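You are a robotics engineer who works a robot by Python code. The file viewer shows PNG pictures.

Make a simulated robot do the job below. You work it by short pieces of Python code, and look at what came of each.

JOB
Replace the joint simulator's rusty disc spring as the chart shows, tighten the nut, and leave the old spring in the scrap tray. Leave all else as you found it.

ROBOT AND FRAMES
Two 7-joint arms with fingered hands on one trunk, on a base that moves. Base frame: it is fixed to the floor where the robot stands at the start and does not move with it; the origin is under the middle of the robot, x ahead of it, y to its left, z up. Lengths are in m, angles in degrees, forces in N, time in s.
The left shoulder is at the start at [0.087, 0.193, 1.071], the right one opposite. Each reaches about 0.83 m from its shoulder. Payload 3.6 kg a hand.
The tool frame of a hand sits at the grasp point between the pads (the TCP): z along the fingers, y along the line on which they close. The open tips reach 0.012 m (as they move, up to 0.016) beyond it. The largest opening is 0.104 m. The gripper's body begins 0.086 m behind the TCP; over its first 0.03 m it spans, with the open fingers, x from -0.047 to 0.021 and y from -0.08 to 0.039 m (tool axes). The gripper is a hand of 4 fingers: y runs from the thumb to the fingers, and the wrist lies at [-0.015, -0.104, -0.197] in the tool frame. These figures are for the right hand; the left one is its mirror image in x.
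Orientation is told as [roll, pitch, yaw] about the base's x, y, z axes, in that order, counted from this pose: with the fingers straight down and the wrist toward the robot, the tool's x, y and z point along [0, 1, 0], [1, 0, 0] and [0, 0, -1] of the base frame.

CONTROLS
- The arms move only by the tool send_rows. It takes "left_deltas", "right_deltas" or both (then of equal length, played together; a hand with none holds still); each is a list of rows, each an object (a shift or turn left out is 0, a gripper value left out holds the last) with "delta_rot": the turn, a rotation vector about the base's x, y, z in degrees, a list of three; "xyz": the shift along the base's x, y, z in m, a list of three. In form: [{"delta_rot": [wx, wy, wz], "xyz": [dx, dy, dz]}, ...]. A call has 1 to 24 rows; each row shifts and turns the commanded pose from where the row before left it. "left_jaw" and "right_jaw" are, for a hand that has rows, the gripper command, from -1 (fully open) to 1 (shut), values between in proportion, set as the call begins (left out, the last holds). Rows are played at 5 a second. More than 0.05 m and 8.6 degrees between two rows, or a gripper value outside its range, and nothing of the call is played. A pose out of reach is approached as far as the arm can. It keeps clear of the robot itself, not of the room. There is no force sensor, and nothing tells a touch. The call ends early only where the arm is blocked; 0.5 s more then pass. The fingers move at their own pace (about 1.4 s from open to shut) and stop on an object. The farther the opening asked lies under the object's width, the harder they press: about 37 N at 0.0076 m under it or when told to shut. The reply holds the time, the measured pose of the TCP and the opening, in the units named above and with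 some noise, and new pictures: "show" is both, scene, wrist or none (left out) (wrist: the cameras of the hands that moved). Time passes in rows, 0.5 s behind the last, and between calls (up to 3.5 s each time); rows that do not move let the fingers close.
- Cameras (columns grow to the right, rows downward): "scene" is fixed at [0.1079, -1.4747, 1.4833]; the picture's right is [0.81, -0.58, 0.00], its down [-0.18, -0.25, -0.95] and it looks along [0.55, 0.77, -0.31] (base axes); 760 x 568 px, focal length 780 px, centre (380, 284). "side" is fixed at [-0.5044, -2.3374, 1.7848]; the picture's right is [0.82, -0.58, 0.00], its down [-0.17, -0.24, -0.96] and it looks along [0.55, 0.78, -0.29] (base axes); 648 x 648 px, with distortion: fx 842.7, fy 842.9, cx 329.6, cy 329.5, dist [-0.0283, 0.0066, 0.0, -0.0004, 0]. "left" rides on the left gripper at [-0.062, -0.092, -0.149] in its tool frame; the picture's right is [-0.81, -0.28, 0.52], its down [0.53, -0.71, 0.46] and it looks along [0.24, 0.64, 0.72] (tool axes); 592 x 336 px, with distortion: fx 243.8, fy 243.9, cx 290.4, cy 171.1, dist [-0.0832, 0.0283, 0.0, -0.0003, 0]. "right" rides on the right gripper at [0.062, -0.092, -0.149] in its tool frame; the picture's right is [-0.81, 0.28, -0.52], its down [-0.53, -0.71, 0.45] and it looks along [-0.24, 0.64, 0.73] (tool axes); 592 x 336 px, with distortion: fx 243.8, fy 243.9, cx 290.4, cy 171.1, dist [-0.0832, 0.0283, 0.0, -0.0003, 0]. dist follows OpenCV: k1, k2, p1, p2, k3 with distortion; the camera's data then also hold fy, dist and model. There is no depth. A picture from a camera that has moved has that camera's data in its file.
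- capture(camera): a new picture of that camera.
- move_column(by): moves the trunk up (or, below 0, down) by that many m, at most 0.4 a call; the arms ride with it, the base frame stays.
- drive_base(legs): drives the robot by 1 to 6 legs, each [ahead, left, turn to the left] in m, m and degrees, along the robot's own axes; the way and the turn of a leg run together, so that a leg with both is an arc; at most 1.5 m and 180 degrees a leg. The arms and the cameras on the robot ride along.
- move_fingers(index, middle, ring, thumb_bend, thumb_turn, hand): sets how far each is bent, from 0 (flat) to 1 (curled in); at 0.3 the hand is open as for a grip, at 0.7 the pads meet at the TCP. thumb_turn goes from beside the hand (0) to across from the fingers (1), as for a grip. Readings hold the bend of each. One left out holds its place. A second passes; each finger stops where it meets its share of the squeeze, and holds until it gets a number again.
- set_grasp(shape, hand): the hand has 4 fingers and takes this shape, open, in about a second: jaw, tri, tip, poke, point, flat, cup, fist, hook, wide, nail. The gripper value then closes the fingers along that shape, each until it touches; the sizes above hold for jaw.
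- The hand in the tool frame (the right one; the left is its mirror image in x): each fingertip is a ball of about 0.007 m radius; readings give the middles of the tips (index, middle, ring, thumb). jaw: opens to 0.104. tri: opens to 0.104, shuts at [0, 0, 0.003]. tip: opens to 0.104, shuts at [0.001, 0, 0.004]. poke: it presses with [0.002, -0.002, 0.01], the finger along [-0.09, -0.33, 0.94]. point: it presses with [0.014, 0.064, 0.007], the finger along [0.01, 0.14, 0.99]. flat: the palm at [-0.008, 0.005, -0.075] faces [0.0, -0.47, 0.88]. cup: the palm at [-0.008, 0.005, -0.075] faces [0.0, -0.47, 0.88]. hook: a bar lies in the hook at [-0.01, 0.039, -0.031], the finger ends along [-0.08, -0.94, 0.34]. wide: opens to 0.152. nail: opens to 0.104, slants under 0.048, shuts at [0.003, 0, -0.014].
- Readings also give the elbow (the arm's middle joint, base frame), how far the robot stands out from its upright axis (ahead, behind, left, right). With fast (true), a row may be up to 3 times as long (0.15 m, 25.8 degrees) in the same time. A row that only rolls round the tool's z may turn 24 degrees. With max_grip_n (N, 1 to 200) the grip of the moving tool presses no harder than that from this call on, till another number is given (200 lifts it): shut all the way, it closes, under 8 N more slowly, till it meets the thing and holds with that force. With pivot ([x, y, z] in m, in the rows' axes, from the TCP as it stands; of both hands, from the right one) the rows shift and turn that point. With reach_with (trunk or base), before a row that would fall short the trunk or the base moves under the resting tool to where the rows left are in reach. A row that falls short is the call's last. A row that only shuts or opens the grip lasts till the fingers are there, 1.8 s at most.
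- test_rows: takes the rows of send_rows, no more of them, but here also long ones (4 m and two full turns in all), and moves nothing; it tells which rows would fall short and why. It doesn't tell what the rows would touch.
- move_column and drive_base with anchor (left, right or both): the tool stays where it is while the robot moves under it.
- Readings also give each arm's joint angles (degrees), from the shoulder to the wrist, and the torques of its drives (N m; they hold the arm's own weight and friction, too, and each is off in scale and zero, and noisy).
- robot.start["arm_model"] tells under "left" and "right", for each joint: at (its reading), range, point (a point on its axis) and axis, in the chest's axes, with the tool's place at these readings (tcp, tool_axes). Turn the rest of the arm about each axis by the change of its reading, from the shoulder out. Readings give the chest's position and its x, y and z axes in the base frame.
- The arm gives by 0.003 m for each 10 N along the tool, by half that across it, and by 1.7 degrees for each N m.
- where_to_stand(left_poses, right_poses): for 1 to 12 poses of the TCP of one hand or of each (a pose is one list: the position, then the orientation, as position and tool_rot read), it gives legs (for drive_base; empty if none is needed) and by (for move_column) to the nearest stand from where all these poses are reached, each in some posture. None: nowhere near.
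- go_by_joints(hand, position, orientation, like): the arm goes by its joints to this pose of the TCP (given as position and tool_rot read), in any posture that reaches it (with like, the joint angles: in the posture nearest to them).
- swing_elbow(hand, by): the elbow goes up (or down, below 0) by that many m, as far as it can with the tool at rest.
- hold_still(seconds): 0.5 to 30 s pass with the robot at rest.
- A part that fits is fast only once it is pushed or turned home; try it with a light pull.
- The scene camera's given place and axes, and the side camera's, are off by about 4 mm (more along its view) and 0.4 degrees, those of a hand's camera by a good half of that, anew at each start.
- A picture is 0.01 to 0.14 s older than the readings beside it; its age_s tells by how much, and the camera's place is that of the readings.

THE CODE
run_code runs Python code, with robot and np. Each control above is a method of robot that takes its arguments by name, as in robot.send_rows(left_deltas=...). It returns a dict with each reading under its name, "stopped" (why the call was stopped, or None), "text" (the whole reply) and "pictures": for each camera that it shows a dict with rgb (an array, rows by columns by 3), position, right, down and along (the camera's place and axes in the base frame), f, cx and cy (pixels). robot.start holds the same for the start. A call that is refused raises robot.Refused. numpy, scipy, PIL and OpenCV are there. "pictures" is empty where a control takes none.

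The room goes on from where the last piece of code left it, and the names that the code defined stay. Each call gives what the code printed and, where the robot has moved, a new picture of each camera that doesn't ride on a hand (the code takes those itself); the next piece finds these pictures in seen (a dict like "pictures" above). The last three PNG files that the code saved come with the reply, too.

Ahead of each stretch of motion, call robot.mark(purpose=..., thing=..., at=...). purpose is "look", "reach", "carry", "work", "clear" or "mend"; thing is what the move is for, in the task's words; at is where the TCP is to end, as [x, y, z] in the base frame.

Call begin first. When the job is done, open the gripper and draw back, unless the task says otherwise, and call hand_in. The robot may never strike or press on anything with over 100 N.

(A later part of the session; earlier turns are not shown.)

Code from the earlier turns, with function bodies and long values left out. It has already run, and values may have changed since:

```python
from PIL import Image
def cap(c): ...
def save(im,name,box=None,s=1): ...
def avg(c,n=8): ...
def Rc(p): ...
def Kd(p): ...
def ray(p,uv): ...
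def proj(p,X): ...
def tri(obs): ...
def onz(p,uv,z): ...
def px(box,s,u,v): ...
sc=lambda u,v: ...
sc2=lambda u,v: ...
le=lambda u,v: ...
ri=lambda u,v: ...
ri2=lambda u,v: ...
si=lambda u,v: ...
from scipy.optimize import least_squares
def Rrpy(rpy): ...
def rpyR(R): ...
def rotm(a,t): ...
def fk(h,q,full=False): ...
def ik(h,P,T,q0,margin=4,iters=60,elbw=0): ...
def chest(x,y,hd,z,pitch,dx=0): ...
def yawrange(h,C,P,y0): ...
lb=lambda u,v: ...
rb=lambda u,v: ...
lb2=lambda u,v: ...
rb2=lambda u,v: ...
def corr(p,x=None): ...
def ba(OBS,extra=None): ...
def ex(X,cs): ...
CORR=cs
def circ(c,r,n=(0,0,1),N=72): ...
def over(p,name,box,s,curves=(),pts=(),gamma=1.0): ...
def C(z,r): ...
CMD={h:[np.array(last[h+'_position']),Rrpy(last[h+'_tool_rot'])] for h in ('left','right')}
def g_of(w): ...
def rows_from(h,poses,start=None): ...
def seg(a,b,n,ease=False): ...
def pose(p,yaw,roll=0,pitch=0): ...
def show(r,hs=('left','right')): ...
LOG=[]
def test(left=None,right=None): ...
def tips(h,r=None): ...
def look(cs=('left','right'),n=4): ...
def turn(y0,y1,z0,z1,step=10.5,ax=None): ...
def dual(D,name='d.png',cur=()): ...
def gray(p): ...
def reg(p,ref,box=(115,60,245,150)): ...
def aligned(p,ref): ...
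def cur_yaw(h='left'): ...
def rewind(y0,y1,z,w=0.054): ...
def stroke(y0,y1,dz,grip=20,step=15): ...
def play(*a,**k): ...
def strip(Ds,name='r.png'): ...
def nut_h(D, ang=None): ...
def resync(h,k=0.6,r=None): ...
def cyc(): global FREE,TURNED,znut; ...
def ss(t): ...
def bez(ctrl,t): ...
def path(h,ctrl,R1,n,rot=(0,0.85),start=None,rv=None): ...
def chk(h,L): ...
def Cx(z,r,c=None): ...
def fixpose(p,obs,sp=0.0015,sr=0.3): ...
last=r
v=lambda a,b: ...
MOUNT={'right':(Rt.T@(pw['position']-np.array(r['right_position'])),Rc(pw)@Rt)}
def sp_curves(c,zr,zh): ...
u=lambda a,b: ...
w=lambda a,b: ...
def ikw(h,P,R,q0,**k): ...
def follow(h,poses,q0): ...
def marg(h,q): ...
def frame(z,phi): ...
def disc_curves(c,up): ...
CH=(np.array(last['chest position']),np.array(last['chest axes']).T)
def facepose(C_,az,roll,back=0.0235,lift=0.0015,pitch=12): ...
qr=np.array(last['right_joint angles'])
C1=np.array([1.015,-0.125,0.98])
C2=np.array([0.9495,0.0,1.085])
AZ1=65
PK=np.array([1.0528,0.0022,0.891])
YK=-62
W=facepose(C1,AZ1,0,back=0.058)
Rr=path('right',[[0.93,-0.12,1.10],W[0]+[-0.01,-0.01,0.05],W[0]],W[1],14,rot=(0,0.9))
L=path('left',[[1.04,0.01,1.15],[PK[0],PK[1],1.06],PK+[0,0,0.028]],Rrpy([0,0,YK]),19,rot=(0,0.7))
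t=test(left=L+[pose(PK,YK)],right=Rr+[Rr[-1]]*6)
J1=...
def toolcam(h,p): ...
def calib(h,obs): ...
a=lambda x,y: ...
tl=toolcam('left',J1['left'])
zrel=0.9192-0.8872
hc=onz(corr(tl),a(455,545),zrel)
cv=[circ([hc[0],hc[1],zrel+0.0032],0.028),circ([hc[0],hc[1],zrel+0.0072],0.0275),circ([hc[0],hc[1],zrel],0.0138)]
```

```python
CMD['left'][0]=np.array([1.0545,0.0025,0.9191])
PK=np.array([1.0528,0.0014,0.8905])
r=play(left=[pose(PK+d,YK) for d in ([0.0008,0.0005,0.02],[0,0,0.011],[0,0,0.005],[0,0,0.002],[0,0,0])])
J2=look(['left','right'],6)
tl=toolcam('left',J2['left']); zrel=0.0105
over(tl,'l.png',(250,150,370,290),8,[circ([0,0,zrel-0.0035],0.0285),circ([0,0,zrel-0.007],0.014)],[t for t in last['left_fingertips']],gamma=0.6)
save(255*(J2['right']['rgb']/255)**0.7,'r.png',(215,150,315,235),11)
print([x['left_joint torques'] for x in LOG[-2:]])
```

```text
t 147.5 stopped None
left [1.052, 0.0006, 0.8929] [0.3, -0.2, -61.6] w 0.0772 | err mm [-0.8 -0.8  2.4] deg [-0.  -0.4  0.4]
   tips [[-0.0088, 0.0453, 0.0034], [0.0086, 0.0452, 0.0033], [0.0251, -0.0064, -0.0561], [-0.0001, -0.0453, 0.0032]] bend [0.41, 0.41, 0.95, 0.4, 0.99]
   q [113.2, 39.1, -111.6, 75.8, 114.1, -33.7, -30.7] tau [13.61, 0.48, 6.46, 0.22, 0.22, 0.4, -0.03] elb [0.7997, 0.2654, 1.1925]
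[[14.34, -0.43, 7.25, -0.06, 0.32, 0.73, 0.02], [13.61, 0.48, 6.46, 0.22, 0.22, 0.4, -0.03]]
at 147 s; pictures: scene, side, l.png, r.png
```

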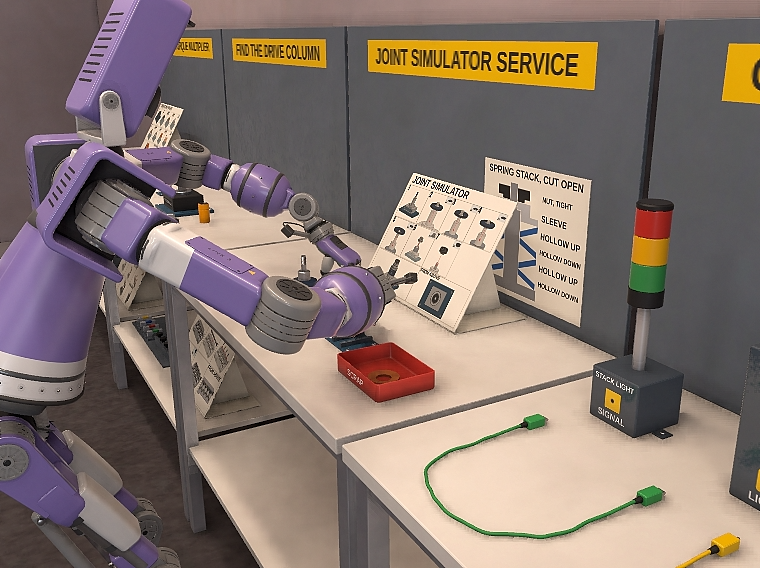

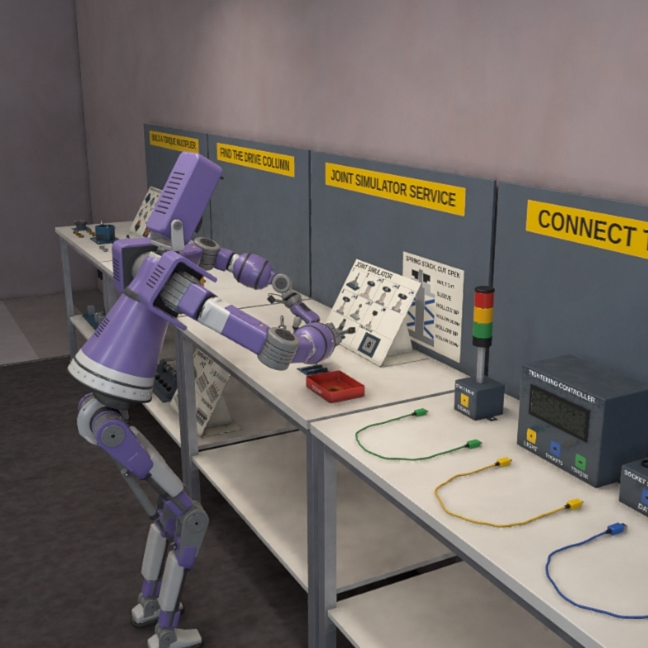

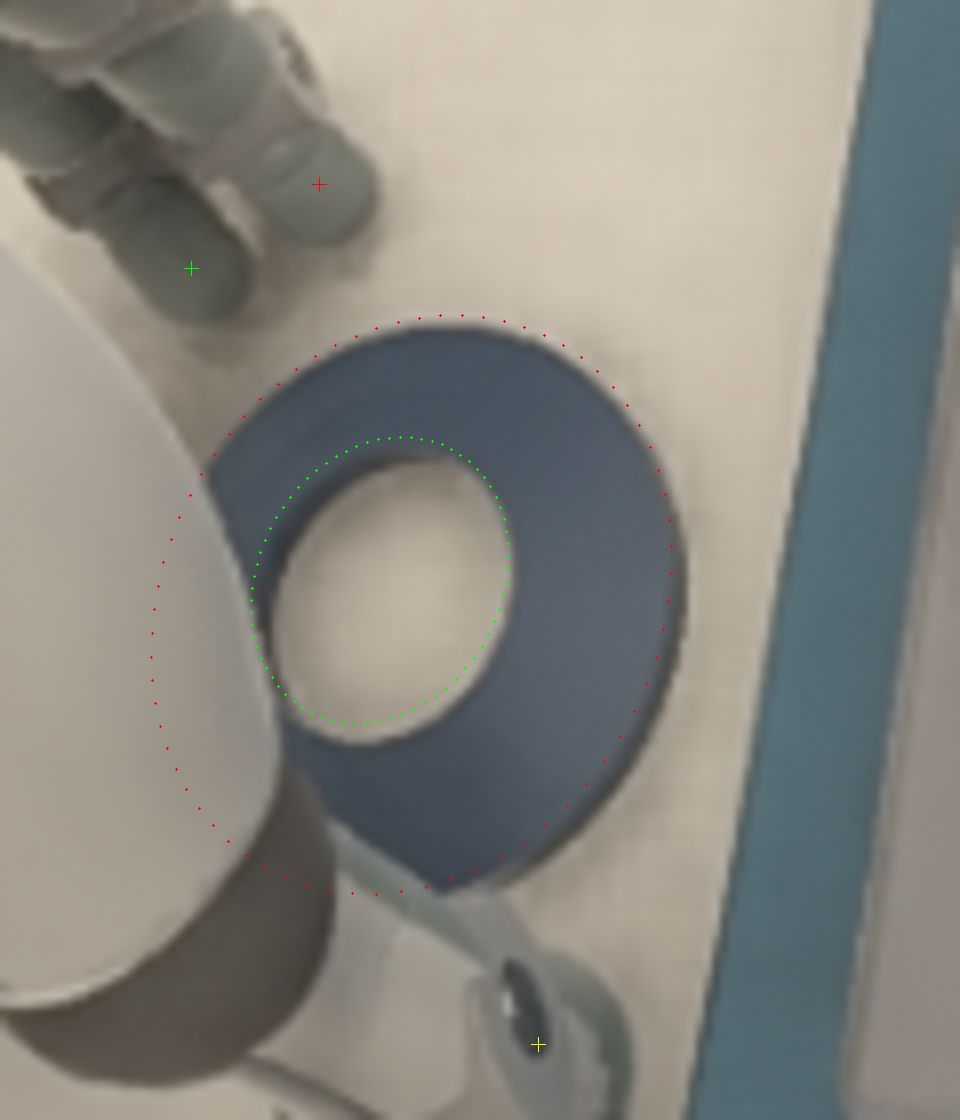

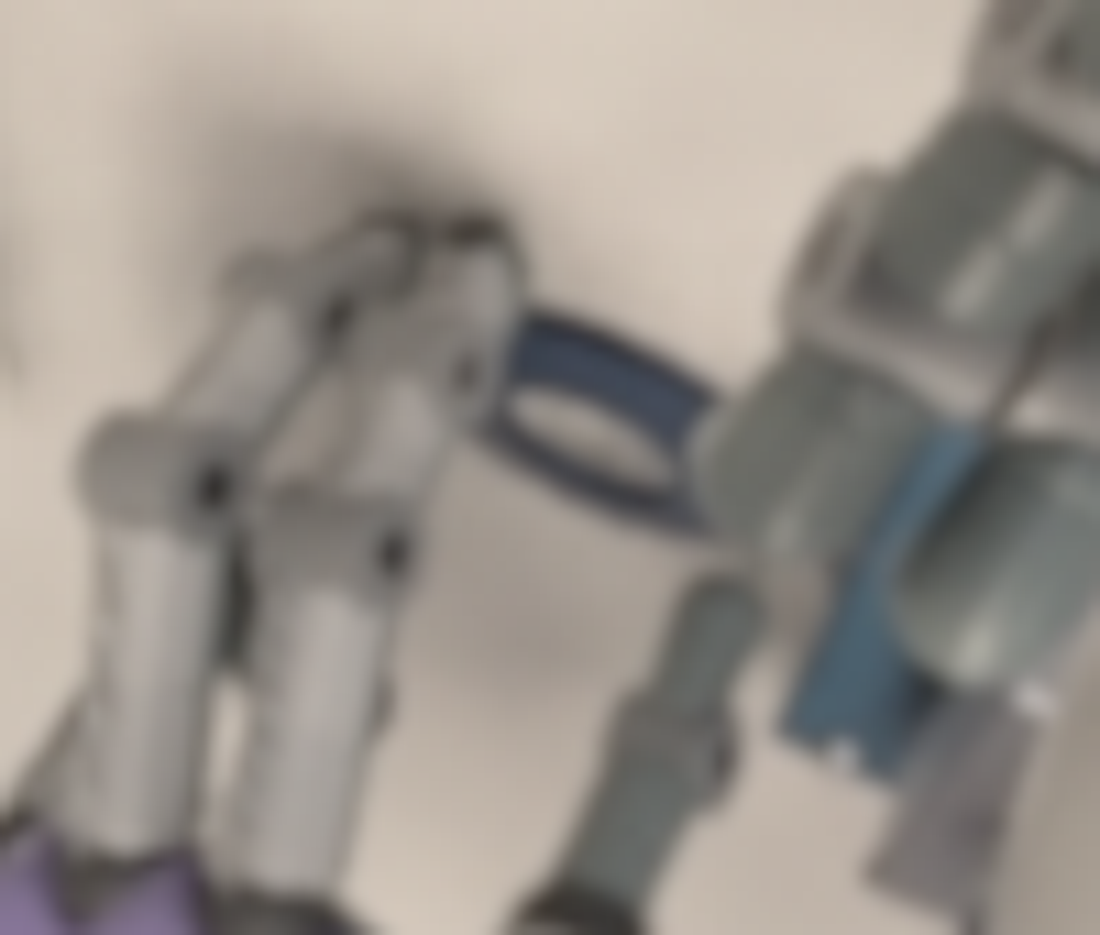

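```python
CMD['right'][0]=CMD['right'][0]+np.array([0,0.001,0.0008])
YH=AZ1-90
PLH=C1+np.array([0,0,0.0098])+Rrpy([0,0,YH])@np.array([0,0.001,0])
st=pose(PK+[0,0,0.014],YK)
L=path('left',[[PK[0],PK[1],0.965],[1.035,-0.06,0.992],PLH],Rrpy([0,0,YH]),9,rot=(0.1,0.9),start=st)
L=L+[L[-1]]*2
G_=facepose(C1,AZ1,0)
Rr=[CMD['right']]*7+seg(CMD['right'],G_,4)
t=robot.test_rows(left_deltas=rows_from('left',[st]+L),right_deltas=rows_from('right',[CMD['right']]+Rr))['text']; print(t)
print(max(np.linalg.norm(x['delta_rot']) for x in rows_from('left',L,st)),max(np.linalg.norm(x['xyz']) for x in rows_from('left',L,st)))
K=[]
if 'every row' in t:
    r=play(left=[pose(PK+[0,0,-0.0006],YK)],lj=1.0,max_grip_n=5); K.append(look(['left'],1))
    if 0.042<r['left_width']<0.060:
        r=play(left=[pose(PK+[0,0,dz],YK) for dz in (0.003,0.008,0.014)]); K.append(look(['left'],1))
        w0=LOG[-2]['left_width']
        uv=proj(corr(toolcam('left',K[-1]['left'])),np.array([0,0.022,0.008]))[0]; val=K[-1]['left']['rgb'][int(uv[1]),int(uv[0])]; print(uv,val)
        if r['left_width']>max(0.042,w0-0.004):
            robot.mark(purpose='mend',thing='new disc spring',at=PLH.tolist())
            r=play(left=L,right=Rr); K.append(look(['left','right'],1))
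            if r['left_width']>0.040:
                r=play(rj=1.0,max_grip_n=15); show(r,['left']); K.append(look(['left','right'],3))
Image.fromarray(np.hstack([over(k['left'],None,(255,160,385,290),3.5,gamma=0.6) for k in K])).save('l.png')
if 'right' in K[-1]: over(K[-1]['right'],'r.png',(180,120,380,320),5,gamma=0.6)
```

```text
every row is in reach
left fingertips at the last pose, as now bent (base frame): [[1.051, -0.153, 0.986], [1.058, -0.138, 0.986], [1.018, -0.101, 1.046], [0.973, -0.107, 0.987]]
right fingertips at the last pose, as now bent (base frame): [[1.015, -0.143, 0.958], [0.999, -0.136, 0.958], [0.957, -0.188, 0.976], [1.002, -0.15, 1.006]]
5.894852752057613 0.026787294647043745
t 148.4 stopped None
left [1.0521, 0.0006, 0.8926] [0.3, 0.0, -61.3] w 0.0633 | err mm [-0.7 -0.8  2.7] deg [ 0.1 -0.3  0.7]
   tips [[-0.0075, 0.036, 0.0045], [0.0093, 0.0377, 0.0025], [0.0251, -0.0064, -0.0561], [-0.0007, -0.0411, 0.0027]] bend [0.48, 0.47, 0.95, 0.44, 0.99]
   q [113.2, 39.0, -111.7, 75.7, 113.9, -33.7, -30.5] tau [13.3, -0.37, 5.35, 0.25, 0.16, 0.11, 0.01] elb [0.7996, 0.2629, 1.1925]
at 148 s; pictures: scene, side, l.png
```

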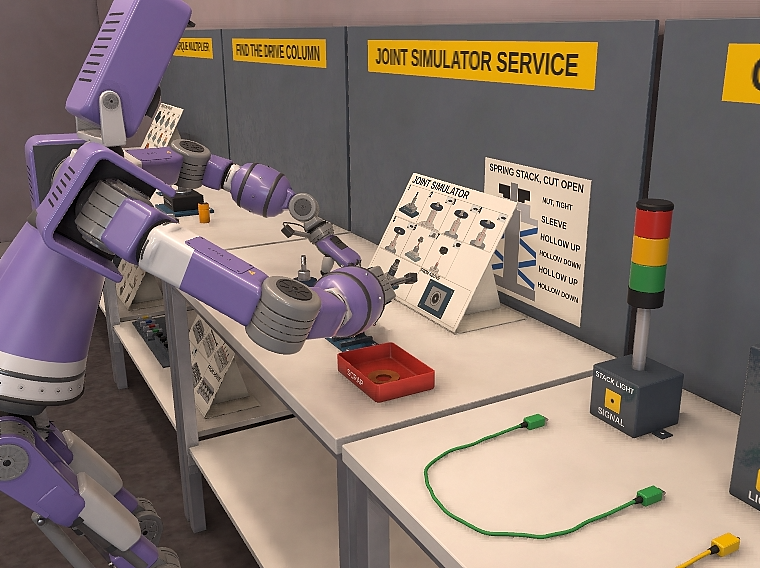

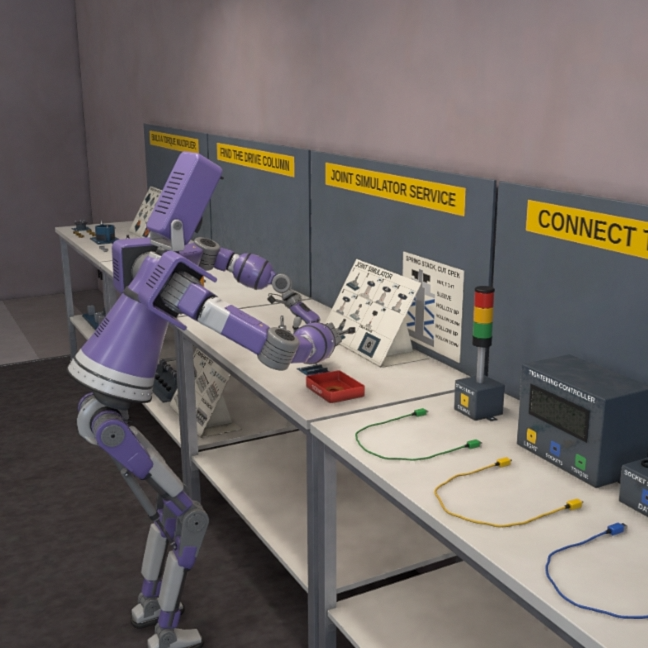

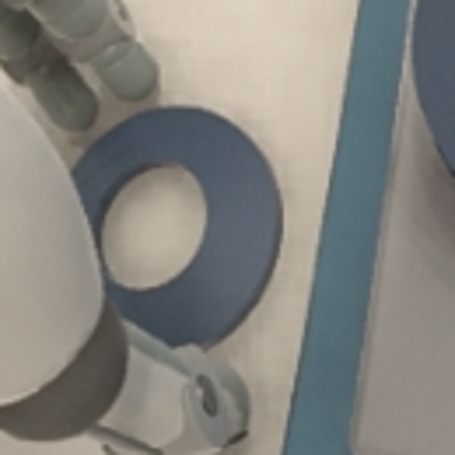

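```python
def run_pick():
    global K,r
    r=play(lj=1.0,max_grip_n=5); K.append(look(['left'],1))
    if not 0.040<r['left_width']<0.058: return 'not closed on it'
    w0=r['left_width']
    r=play(left=[pose(PK+[0,0,dz],YK) for dz in (0.003,0.008,0.014)]); K.append(look(['left'],1))
    uv=proj(corr(toolcam('left',K[-1]['left'])),np.array([-0.02,0.0,0.008]))[0]; print(uv,K[-1]['left']['rgb'][int(uv[1]),int(uv[0])])
    if r['left_width']<max(0.042,w0-0.006): return 'slipping'
    a,b=[gray(k['left'])[190:240,295:345] for k in K[-2:]]
    th=lambda g:(g<(np.percentile(g,10)+np.percentile(g,90))/2)
    ch=(th(a)!=th(b)).mean(); print('changed',ch)
    if ch>0.12: return 'disc did not follow'
    robot.mark(purpose='mend',thing='new disc spring',at=PLH.tolist())
    r=play(left=L,right=Rr); K.append(look(['left','right'],1))
    if r['left_width']<0.040: return 'lost'
    r=play(rj=1.0,max_grip_n=15); show(r,['left']); K.append(look(['left','right'],3))
    return 'ok'
K=[]; print(run_pick())
Image.fromarray(np.hstack([over(k['left'],None,(255,160,385,290),3.5,gamma=0.6) for k in K])).save('l.png')
if 'right' in K[-1]: over(K[-1]['right'],'r.png',(180,120,380,320),5,gamma=0.6)
```

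```text
t 149.1 stopped None
left [1.0528, -0.0004, 0.8925] [0.4, -0.4, -61.5] w 0.0492 | err mm [ 0.  -1.8  2.6] deg [-0.2 -0.5  0.5]
   tips [[-0.0089, 0.0283, 0.0043], [0.0088, 0.0276, 0.0039], [0.0251, -0.0064, -0.0561], [0.0001, -0.0382, 0.0029]] bend [0.53, 0.54, 0.95, 0.48, 1.0]
   q [113.2, 39.0, -111.6, 75.7, 114.0, -33.6, -30.6] tau [12.02, 0.41, 5.08, 0.27, 0.14, -0.37, -0.08] elb [0.802, 0.261, 1.195]
t 150.2 stopped None
left [1.0513, 0.0013, 0.9033] [0.1, 0.0, -61.4] w 0.0316 | err mm [-1.5 -0.1 -1.2] deg [ 0.  -0.1  0.6]
   tips [[-0.0086, 0.0198, 0.0036], [0.0092, 0.0228, 0.004], [0.0249, -0.0076, -0.0587], [-0.0002, -0.0256, 0.0034]] bend [0.6, 0.59, 0.97, 0.56, 1.0]
   q [115.1, 39.3, -112.7, 76.6, 114.8, -34.3, -30.0] tau [15.02, 0.09, 7.35, 0.11, 0.38, 0.53, 0.0] elb [0.802, 0.2631, 1.2053]
[321.21329367 210.50496914] [42. 50. 60.]
slipping
at 150 s; pictures: scene, side, l.png
```

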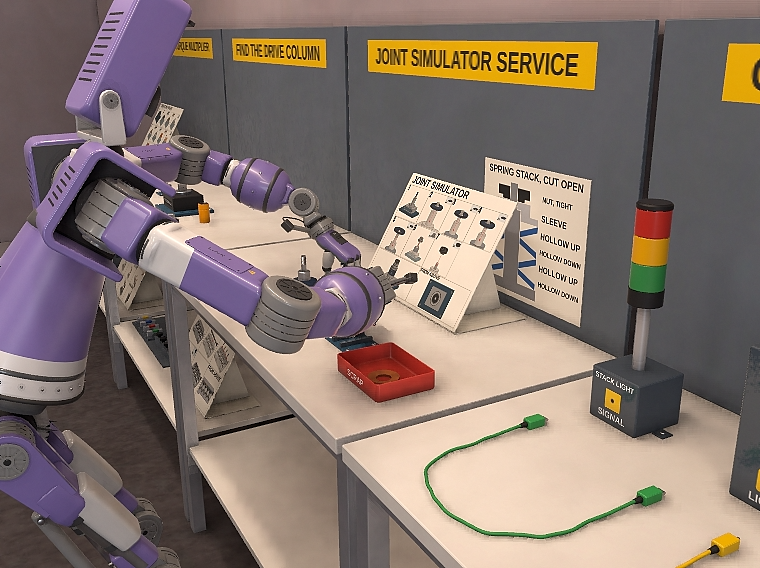

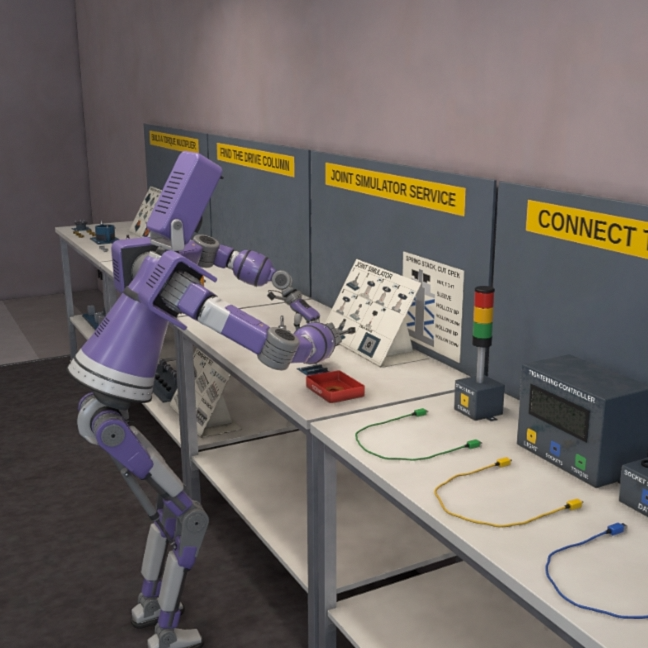

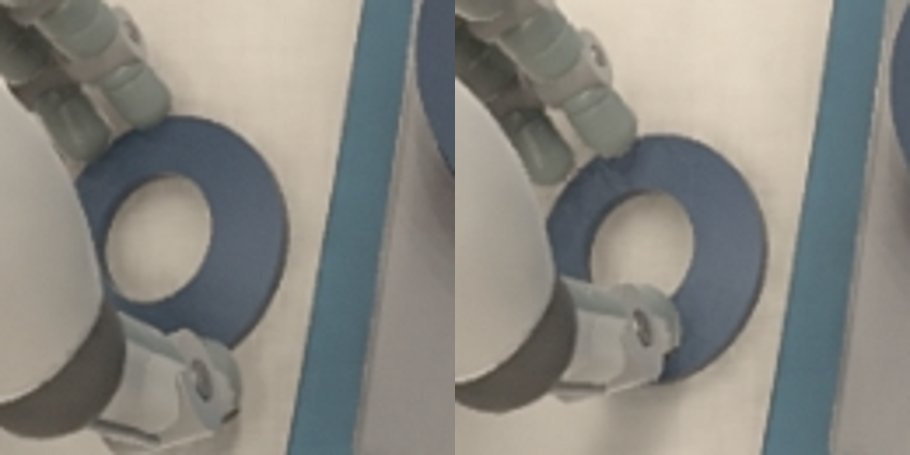

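```python
CMD['left'][0]=CMD['left'][0]+np.array([-0.0008,0,-0.0005])
YK=-85
robot.mark(purpose='mend',thing='new disc spring',at=[1.051,0.022,0.88])
r=play(left=seg(CMD['left'],pose([1.051,0.022,0.915],YK),4),lj=g_of(0.05),quiet=True)
r=robot.set_grasp(shape='nail',hand='left'); last=r; show(r,['left'])
r=play(lj=g_of(0.025))
J3=look(['left','right'],6)
tl=toolcam('left',J3['left'])
over(tl,'l.png',(230,130,400,300),7,[],[t for t in last['left_fingertips']],gamma=0.6)
over(J3['right'],'r.png',(195,150,325,270),9,[],tips('left'),gamma=0.7)
print(last['text'])
```

```text
t 152.5 stopped None
left [1.0505, 0.0225, 0.915] [0.1, 0.0, -84.7] w 0.0977 | err mm [-0.5  0.5  0. ] deg [ 0.  -0.1  0.3]
   tips [[0.0002, 0.0586, 0.0032], [0.0092, -0.0027, -0.0431], [0.0249, -0.0069, -0.0547], [0.0, -0.0591, 0.0021]] bend [0.31, 0.9, 0.95, 0.33, 0.97]
   q [108.2, 37.3, -98.7, 62.2, 125.9, -56.9, -66.1] tau [15.26, 0.61, 6.63, 0.68, 0.73, 0.17, 0.0] elb [0.8, 0.2562, 1.1763]
t 154.6 stopped None
left [1.0505, 0.0225, 0.9149] [0.1, 0.0, -84.7] w 0.0253 | err mm [-0.5  0.5 -0.1] deg [ 0.  -0.1  0.3]
   tips [[-0.0019, 0.019, -0.0147], [0.0091, -0.0045, -0.048], [0.0246, -0.0063, -0.0567], [-0.0026, -0.0201, -0.0145]] bend [0.72, 0.94, 0.95, 0.5, 1.0]
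   q [108.2, 37.3, -98.7, 62.1, 125.9, -56.9, -66.1] tau [15.14, 0.45, 6.68, 0.72, 0.74, 0.15, 0.0] elb [0.8, 0.2562, 1.1763]
clock: 154.6
left_position: [1.0505, 0.0225, 0.9149]
left_tool_rot: [0.1, 0.0, -84.7]
left_width: 0.0253
left_shape: nail
left_bend: [0.72, 0.94, 0.95, 0.5, 1.0]
left_fingertips: [[-0.0019, 0.019, -0.0147], [0.0091, -0.0045, -0.048], [0.0246, -0.0063, -0.0567], [-0.0026, -0.0201, -0.0145]]
left_joint angles: [108.2, 37.3, -98.7, 62.1, 125.9, -56.9, -66.1]
left_joint torques: [15.14, 0.45, 6.68, 0.72, 0.74, 0.15, 0.0]
left_elbow: [0.8, 0.2562, 1.1763]
right_position: [0.9908, -0.1748, 0.9751]
right_tool_rot: [-179.3, 77.8, 65.3]
right_width: 0.0332
right_shape: tri
right_bend: [0.57, 0.57, 0.95, 0.57, 1.0]
right_fingertips: [[0.009, 0.0243, 0.0038], [-0.0094, 0.0243, 0.0044], [-0.0247, -0.0071, -0.0551], [-0.0003, -0.0253, 0.0028]]
right_joint angles: [77.3, 47.4, -68.6, 90.6, -58.0, 36.0, -65.2]
right_joint torques: [14.36, 3.36, 6.21, 2.94, 0.55, -0.3, -0.13]
right_elbow: [0.6324, -0.4893, 1.0804]
left joints allow a turn about the tool's z of: [30.0, -30.0]
trunk travel left (down, up): [-0.441, 0.095]
robot x, y, heading: [0.4338, -0.0581, -7.5]
stands out: [0.65, 0.26, 0.426, 0.479]
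chest position: [0.4759, -0.0642, 1.2195]
chest axes: [[0.9034, -0.1215, -0.4112], [0.1333, 0.9911, 0.0], [0.4075, -0.0548, 0.9116]]
at 155 s; pictures: scene, side, l.png, r.png
```

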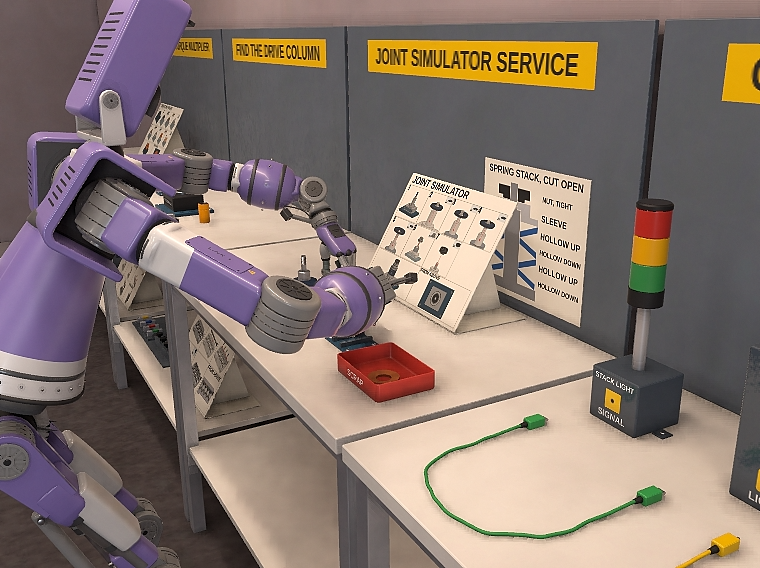

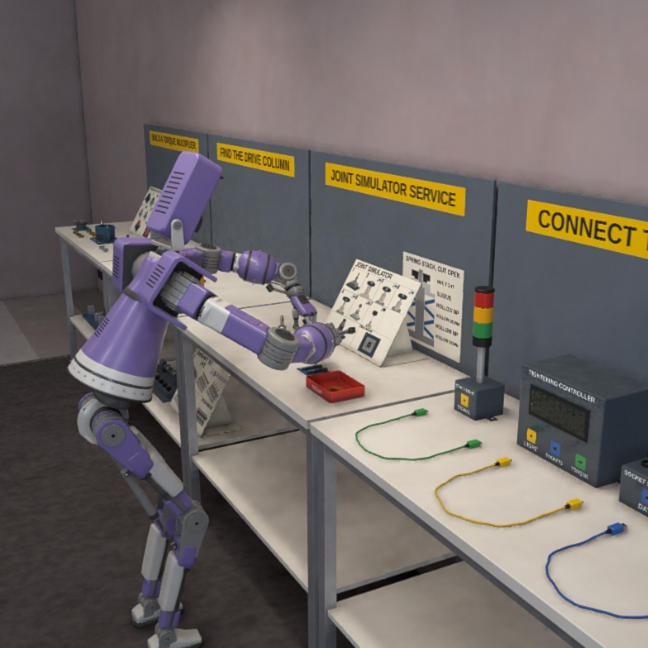

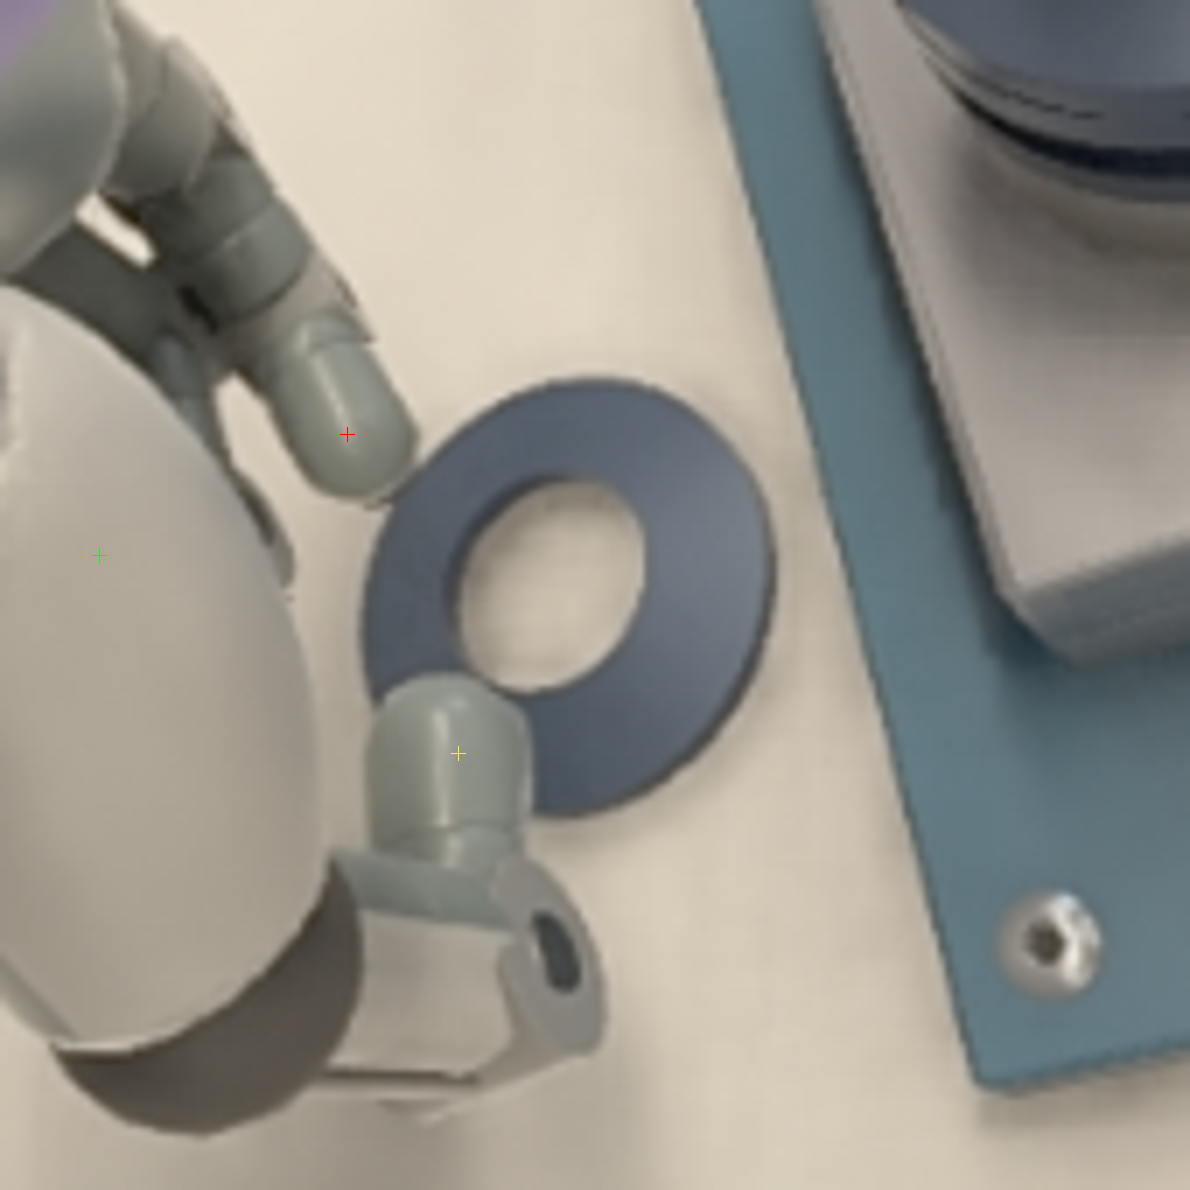

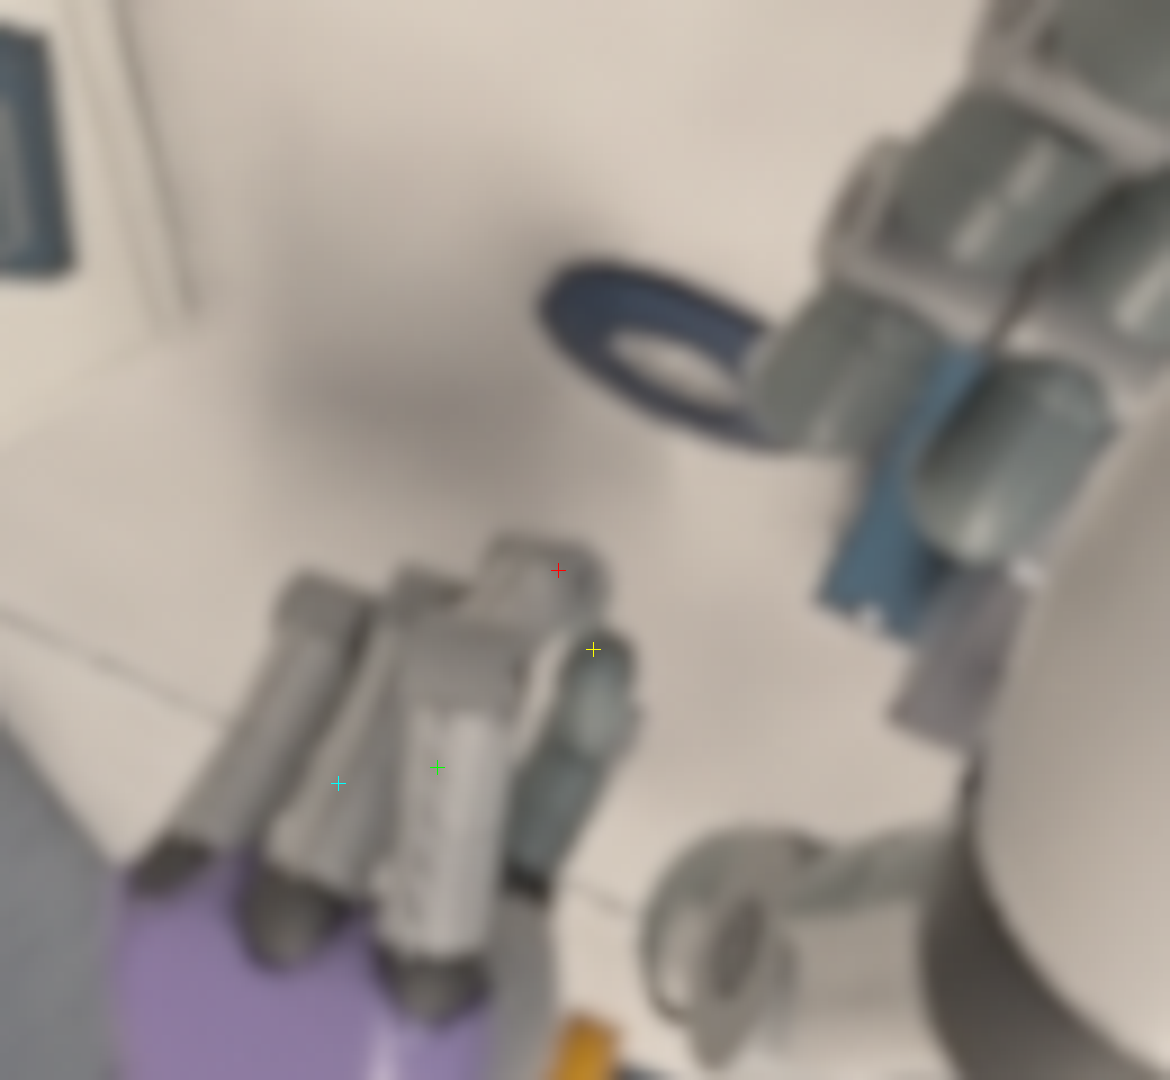

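```python
q=corr(toolcam('left',J3['left'])); a=lambda x,y:px((230,130),7,x,y)
def onx(p,uv,x):
    o,v=ray(p,uv); return o+v*(x-o[0])/v[0]
print('thumb IP',[onx(q,a(557,953),x).round(4) for x in (-0.011,-0.013)])
print('index DIP',[onx(q,a(350,292),x).round(4) for x in (-0.009,-0.011)])
print('index PIP',[onx(q,a(228,115),x).round(4) for x in (-0.010,-0.012)])
print('index nail corners',onx(q,a(420,440),-0.008).round(4),onx(q,a(372,508),-0.002).round(4))
zrel=0.915-0.8865
hc=onz(q,a(545,583),zrel); print('hole',hc, np.array(last['left_position'])+Rrpy(last['left_tool_rot'])@hc)
over(toolcam('left',J3['left']),'l.png',(255,160,345,300),9,[circ([hc[0],hc[1],zrel+0.0035],0.0283),circ([hc[0],hc[1],zrel],0.0138)],gamma=0.5)
J3s=look(['scene','side'],6)
save(J3s['scene'],'a.png',(305,225,385,295),12)
```

```text
thumb IP [array([-0.011 , -0.0459, -0.0279]), array([-0.013 , -0.0477, -0.0328])]
index DIP [array([-0.009 ,  0.0329, -0.0182]), array([-0.011 ,  0.0281, -0.0233])]
index PIP [array([-0.01  ,  0.0464, -0.0374]), array([-0.012 ,  0.041 , -0.0418])]
index nail corners [-0.008   0.0163 -0.0106] [-0.002   0.009  -0.0146]
hole [-0.00239104  0.0167846   0.0285    ] [1.04971911 0.00557089 0.88639587]
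at 155 s; pictures: l.png, a.png
```

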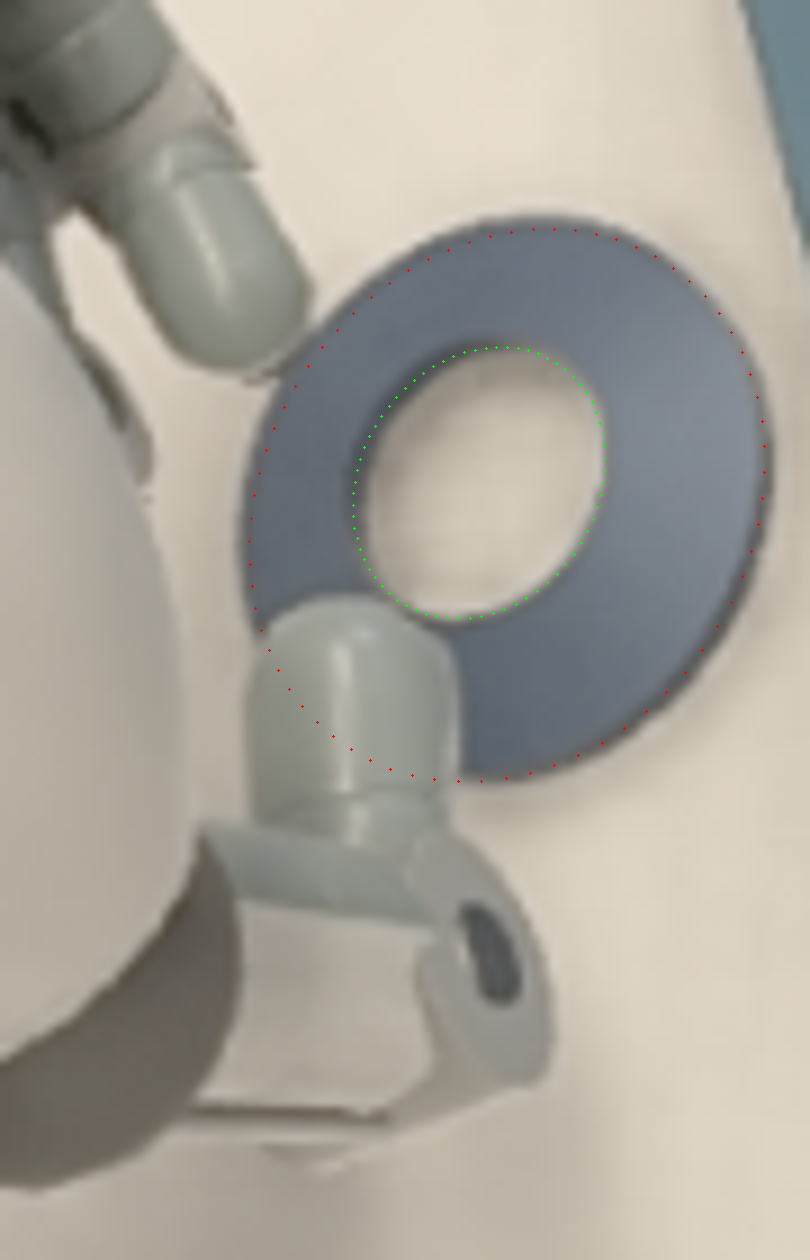

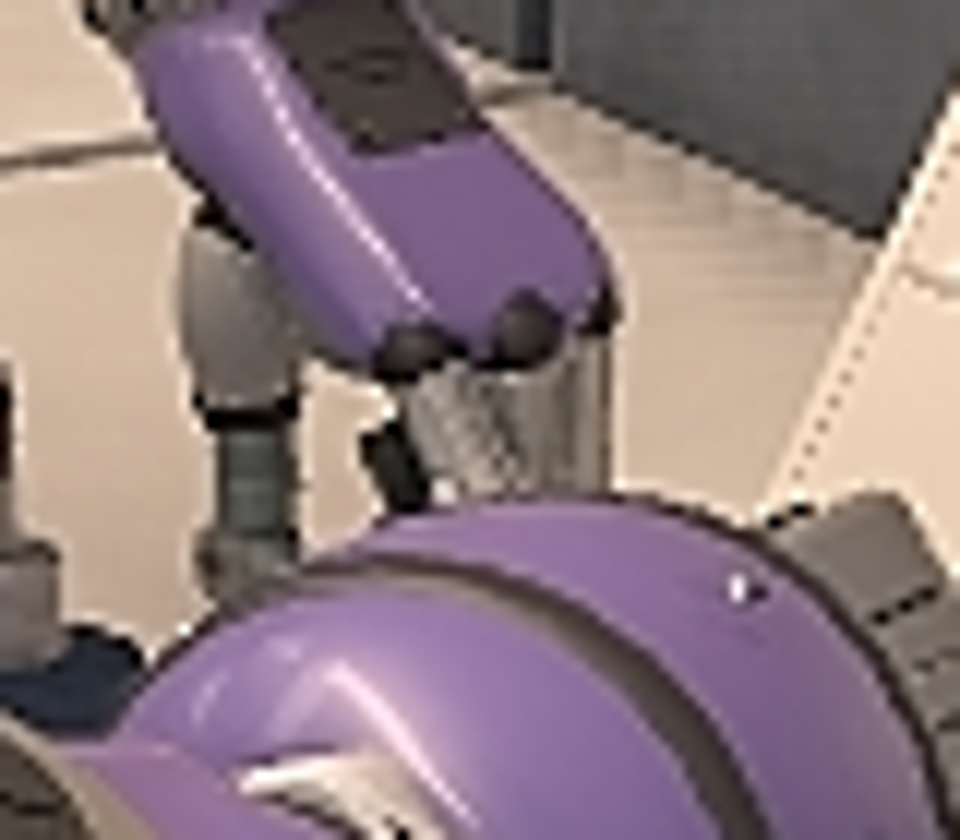

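```python
Rk=Rrpy([0,0,YK]); P0=CMD['left'][0].copy()
PN=P0+Rk@np.array([0,-0.0045,0]); PN[2]=0.8705
Ls=[pose([PN[0],PN[1],z],YK) for z in (0.904,0.893,0.884,0.878)]
t=test(left=Ls+[pose(PN,YK)])
r=play(left=Ls); J4=look(['left','right'],5)
tl=toolcam('left',J4['left']); zr=r['left_position'][2]-0.8865
over(tl,'l.png',(240,140,350,270),9,[circ([-0.0024,0.0213,zr+0.0035],0.0287),circ([-0.0024,0.0213,zr],0.0138)],last['left_fingertips'],gamma=0.55)
over(J4['right'],'r.png',(215,150,315,235),11,[],tips('left'),gamma=0.7)
```

```text
every row is in reach
left fingertips at the last pose, as now bent (base frame): [[1.049, 0.008, 0.885], [1.058, 0.031, 0.919], [1.074, 0.035, 0.927], [1.046, 0.047, 0.886]]
t 155.8 stopped None
left [1.0499, 0.027, 0.8785] [0.1, 0.0, -84.7] w 0.0261 | err mm [-0.7  0.5  0.5] deg [ 0.  -0.1  0.3]
   tips [[-0.0019, 0.0203, -0.0131], [0.0089, -0.0045, -0.0472], [0.0247, -0.0071, -0.0546], [-0.0025, -0.0204, -0.0155]] bend [0.71, 0.93, 0.95, 0.5, 1.0]
   q [104.5, 36.0, -99.4, 58.7, 127.5, -54.9, -70.6] tau [15.6, 0.57, 6.41, 0.85, 0.67, 0.21, 0.01] elb [0.8052, 0.2496, 1.1578]
at 156 s; pictures: scene, side, l.png, r.png
```

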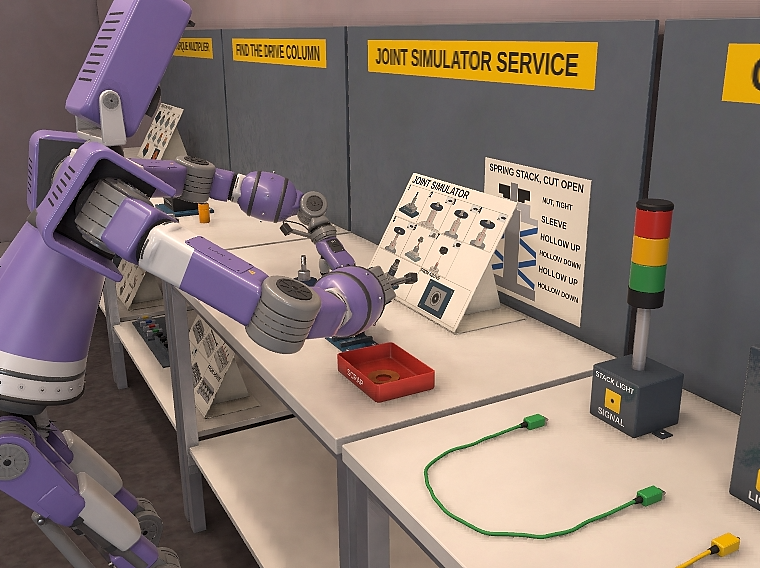

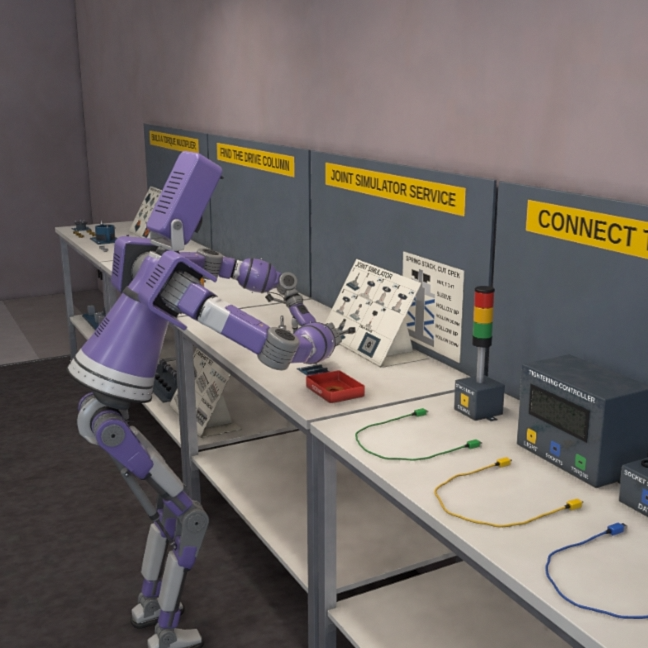

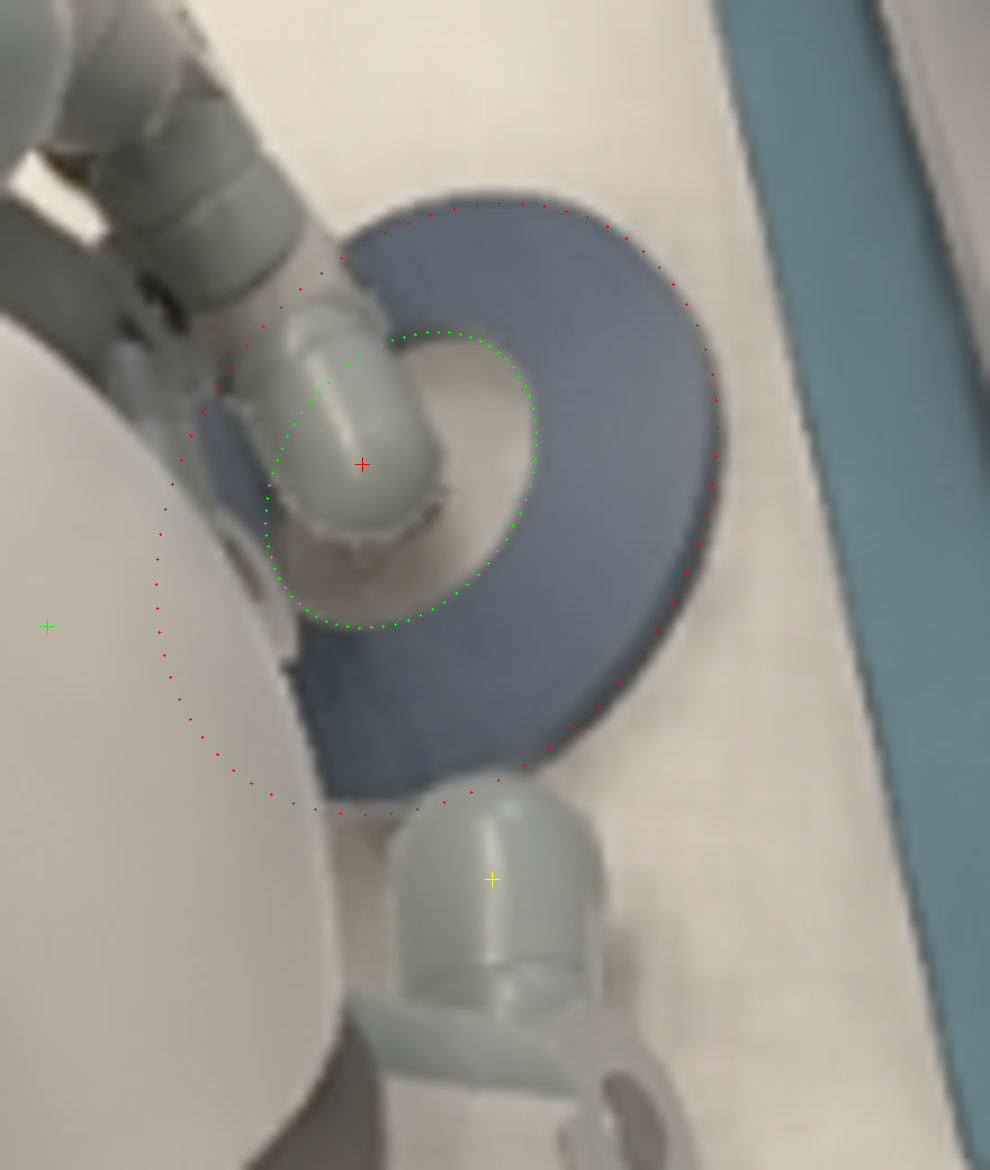

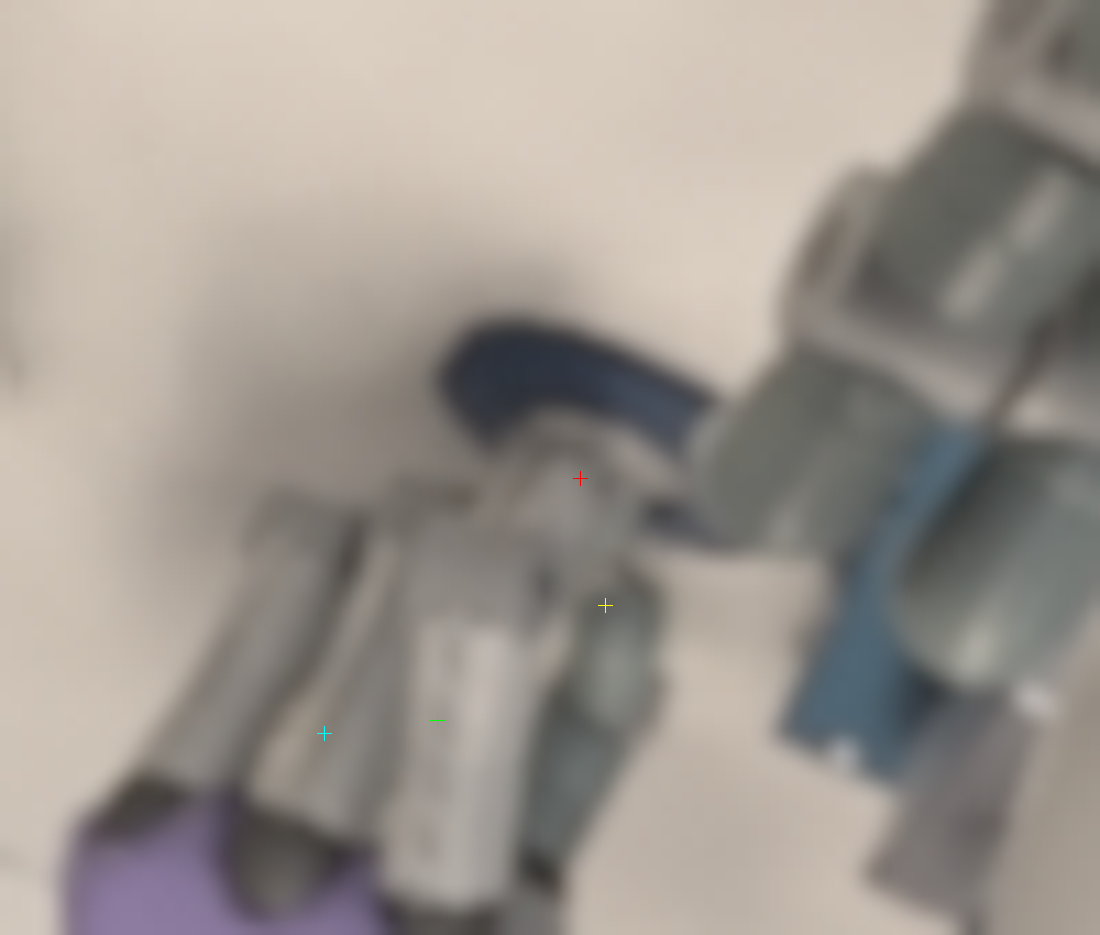

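```python
PN=PN+Rk@np.array([0,-0.0012,0])
r=play(left=[pose([PN[0],PN[1],z],YK) for z in (0.875,0.872,0.8705)]); K=[look(['left'],2)]
r=play(lj=1.0,max_grip_n=5); K.append(look(['left'],2))
r=play(left=[pose(PN+[0,0,dz],YK) for dz in (0.006,0.014,0.022)]); K.append(look(['left','right'],4))
Image.fromarray(np.hstack([over(k['left'],None,(240,140,350,270),5,gamma=0.55) for k in K])).save('l.png')
over(K[-1]['right'],'r.png',(215,160,315,245),11,[],gamma=0.7)
```

```text
t 156.5 stopped None
left [1.0503, 0.0262, 0.876] [0.2, -0.3, -84.8] w 0.0266 | err mm [-0.2 -1.5  5.5] deg [-0.3 -0.2  0.2]
   tips [[-0.0033, 0.0202, -0.0146], [0.0089, -0.0045, -0.0472], [0.0247, -0.0071, -0.0546], [-0.0025, -0.0204, -0.0155]] bend [0.71, 0.93, 0.95, 0.5, 1.0]
   q [103.8, 35.9, -98.9, 58.1, 127.6, -54.8, -71.3] tau [12.3, 0.85, 4.29, 0.24, -0.13, 0.25, -0.06] elb [0.8029, 0.2453, 1.1558]
t 158.0 stopped None
left [1.0496, 0.0272, 0.8735] [0.0, -0.1, -84.6] w 0.0144 | err mm [-0.9 -0.5  3. ] deg [-0.1 -0.   0.4]
   tips [[-0.0033, 0.0146, -0.0137], [0.0089, -0.0045, -0.0472], [0.0247, -0.0071, -0.0546], [-0.0026, -0.0125, -0.0152]] bend [0.73, 0.93, 0.95, 0.5, 1.0]
   q [103.6, 35.8, -99.1, 57.9, 127.5, -54.8, -71.3] tau [13.89, 0.37, 5.45, 0.74, 0.47, 0.08, -0.01] elb [0.8028, 0.2487, 1.1562]
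t 159.1 stopped None
left [1.0503, 0.0283, 0.8915] [0.1, 0.1, -84.7] w 0.0117 | err mm [-0.2  0.6 -1. ] deg [ 0.1 -0.1  0.3]
   tips [[-0.0032, 0.013, -0.0145], [0.0095, -0.0027, -0.0573], [0.0255, -0.0054, -0.0632], [-0.0017, -0.012, -0.0168]] bend [0.74, 1.0, 1.0, 0.5, 1.0]
   q [105.6, 37.0, -98.7, 60.1, 126.4, -55.9, -69.0] tau [15.73, 0.71, 6.98, 0.62, 0.94, 0.03, -0.03] elb [0.8019, 0.2548, 1.1661]
at 159 s; pictures: scene, side, l.png, r.png
```

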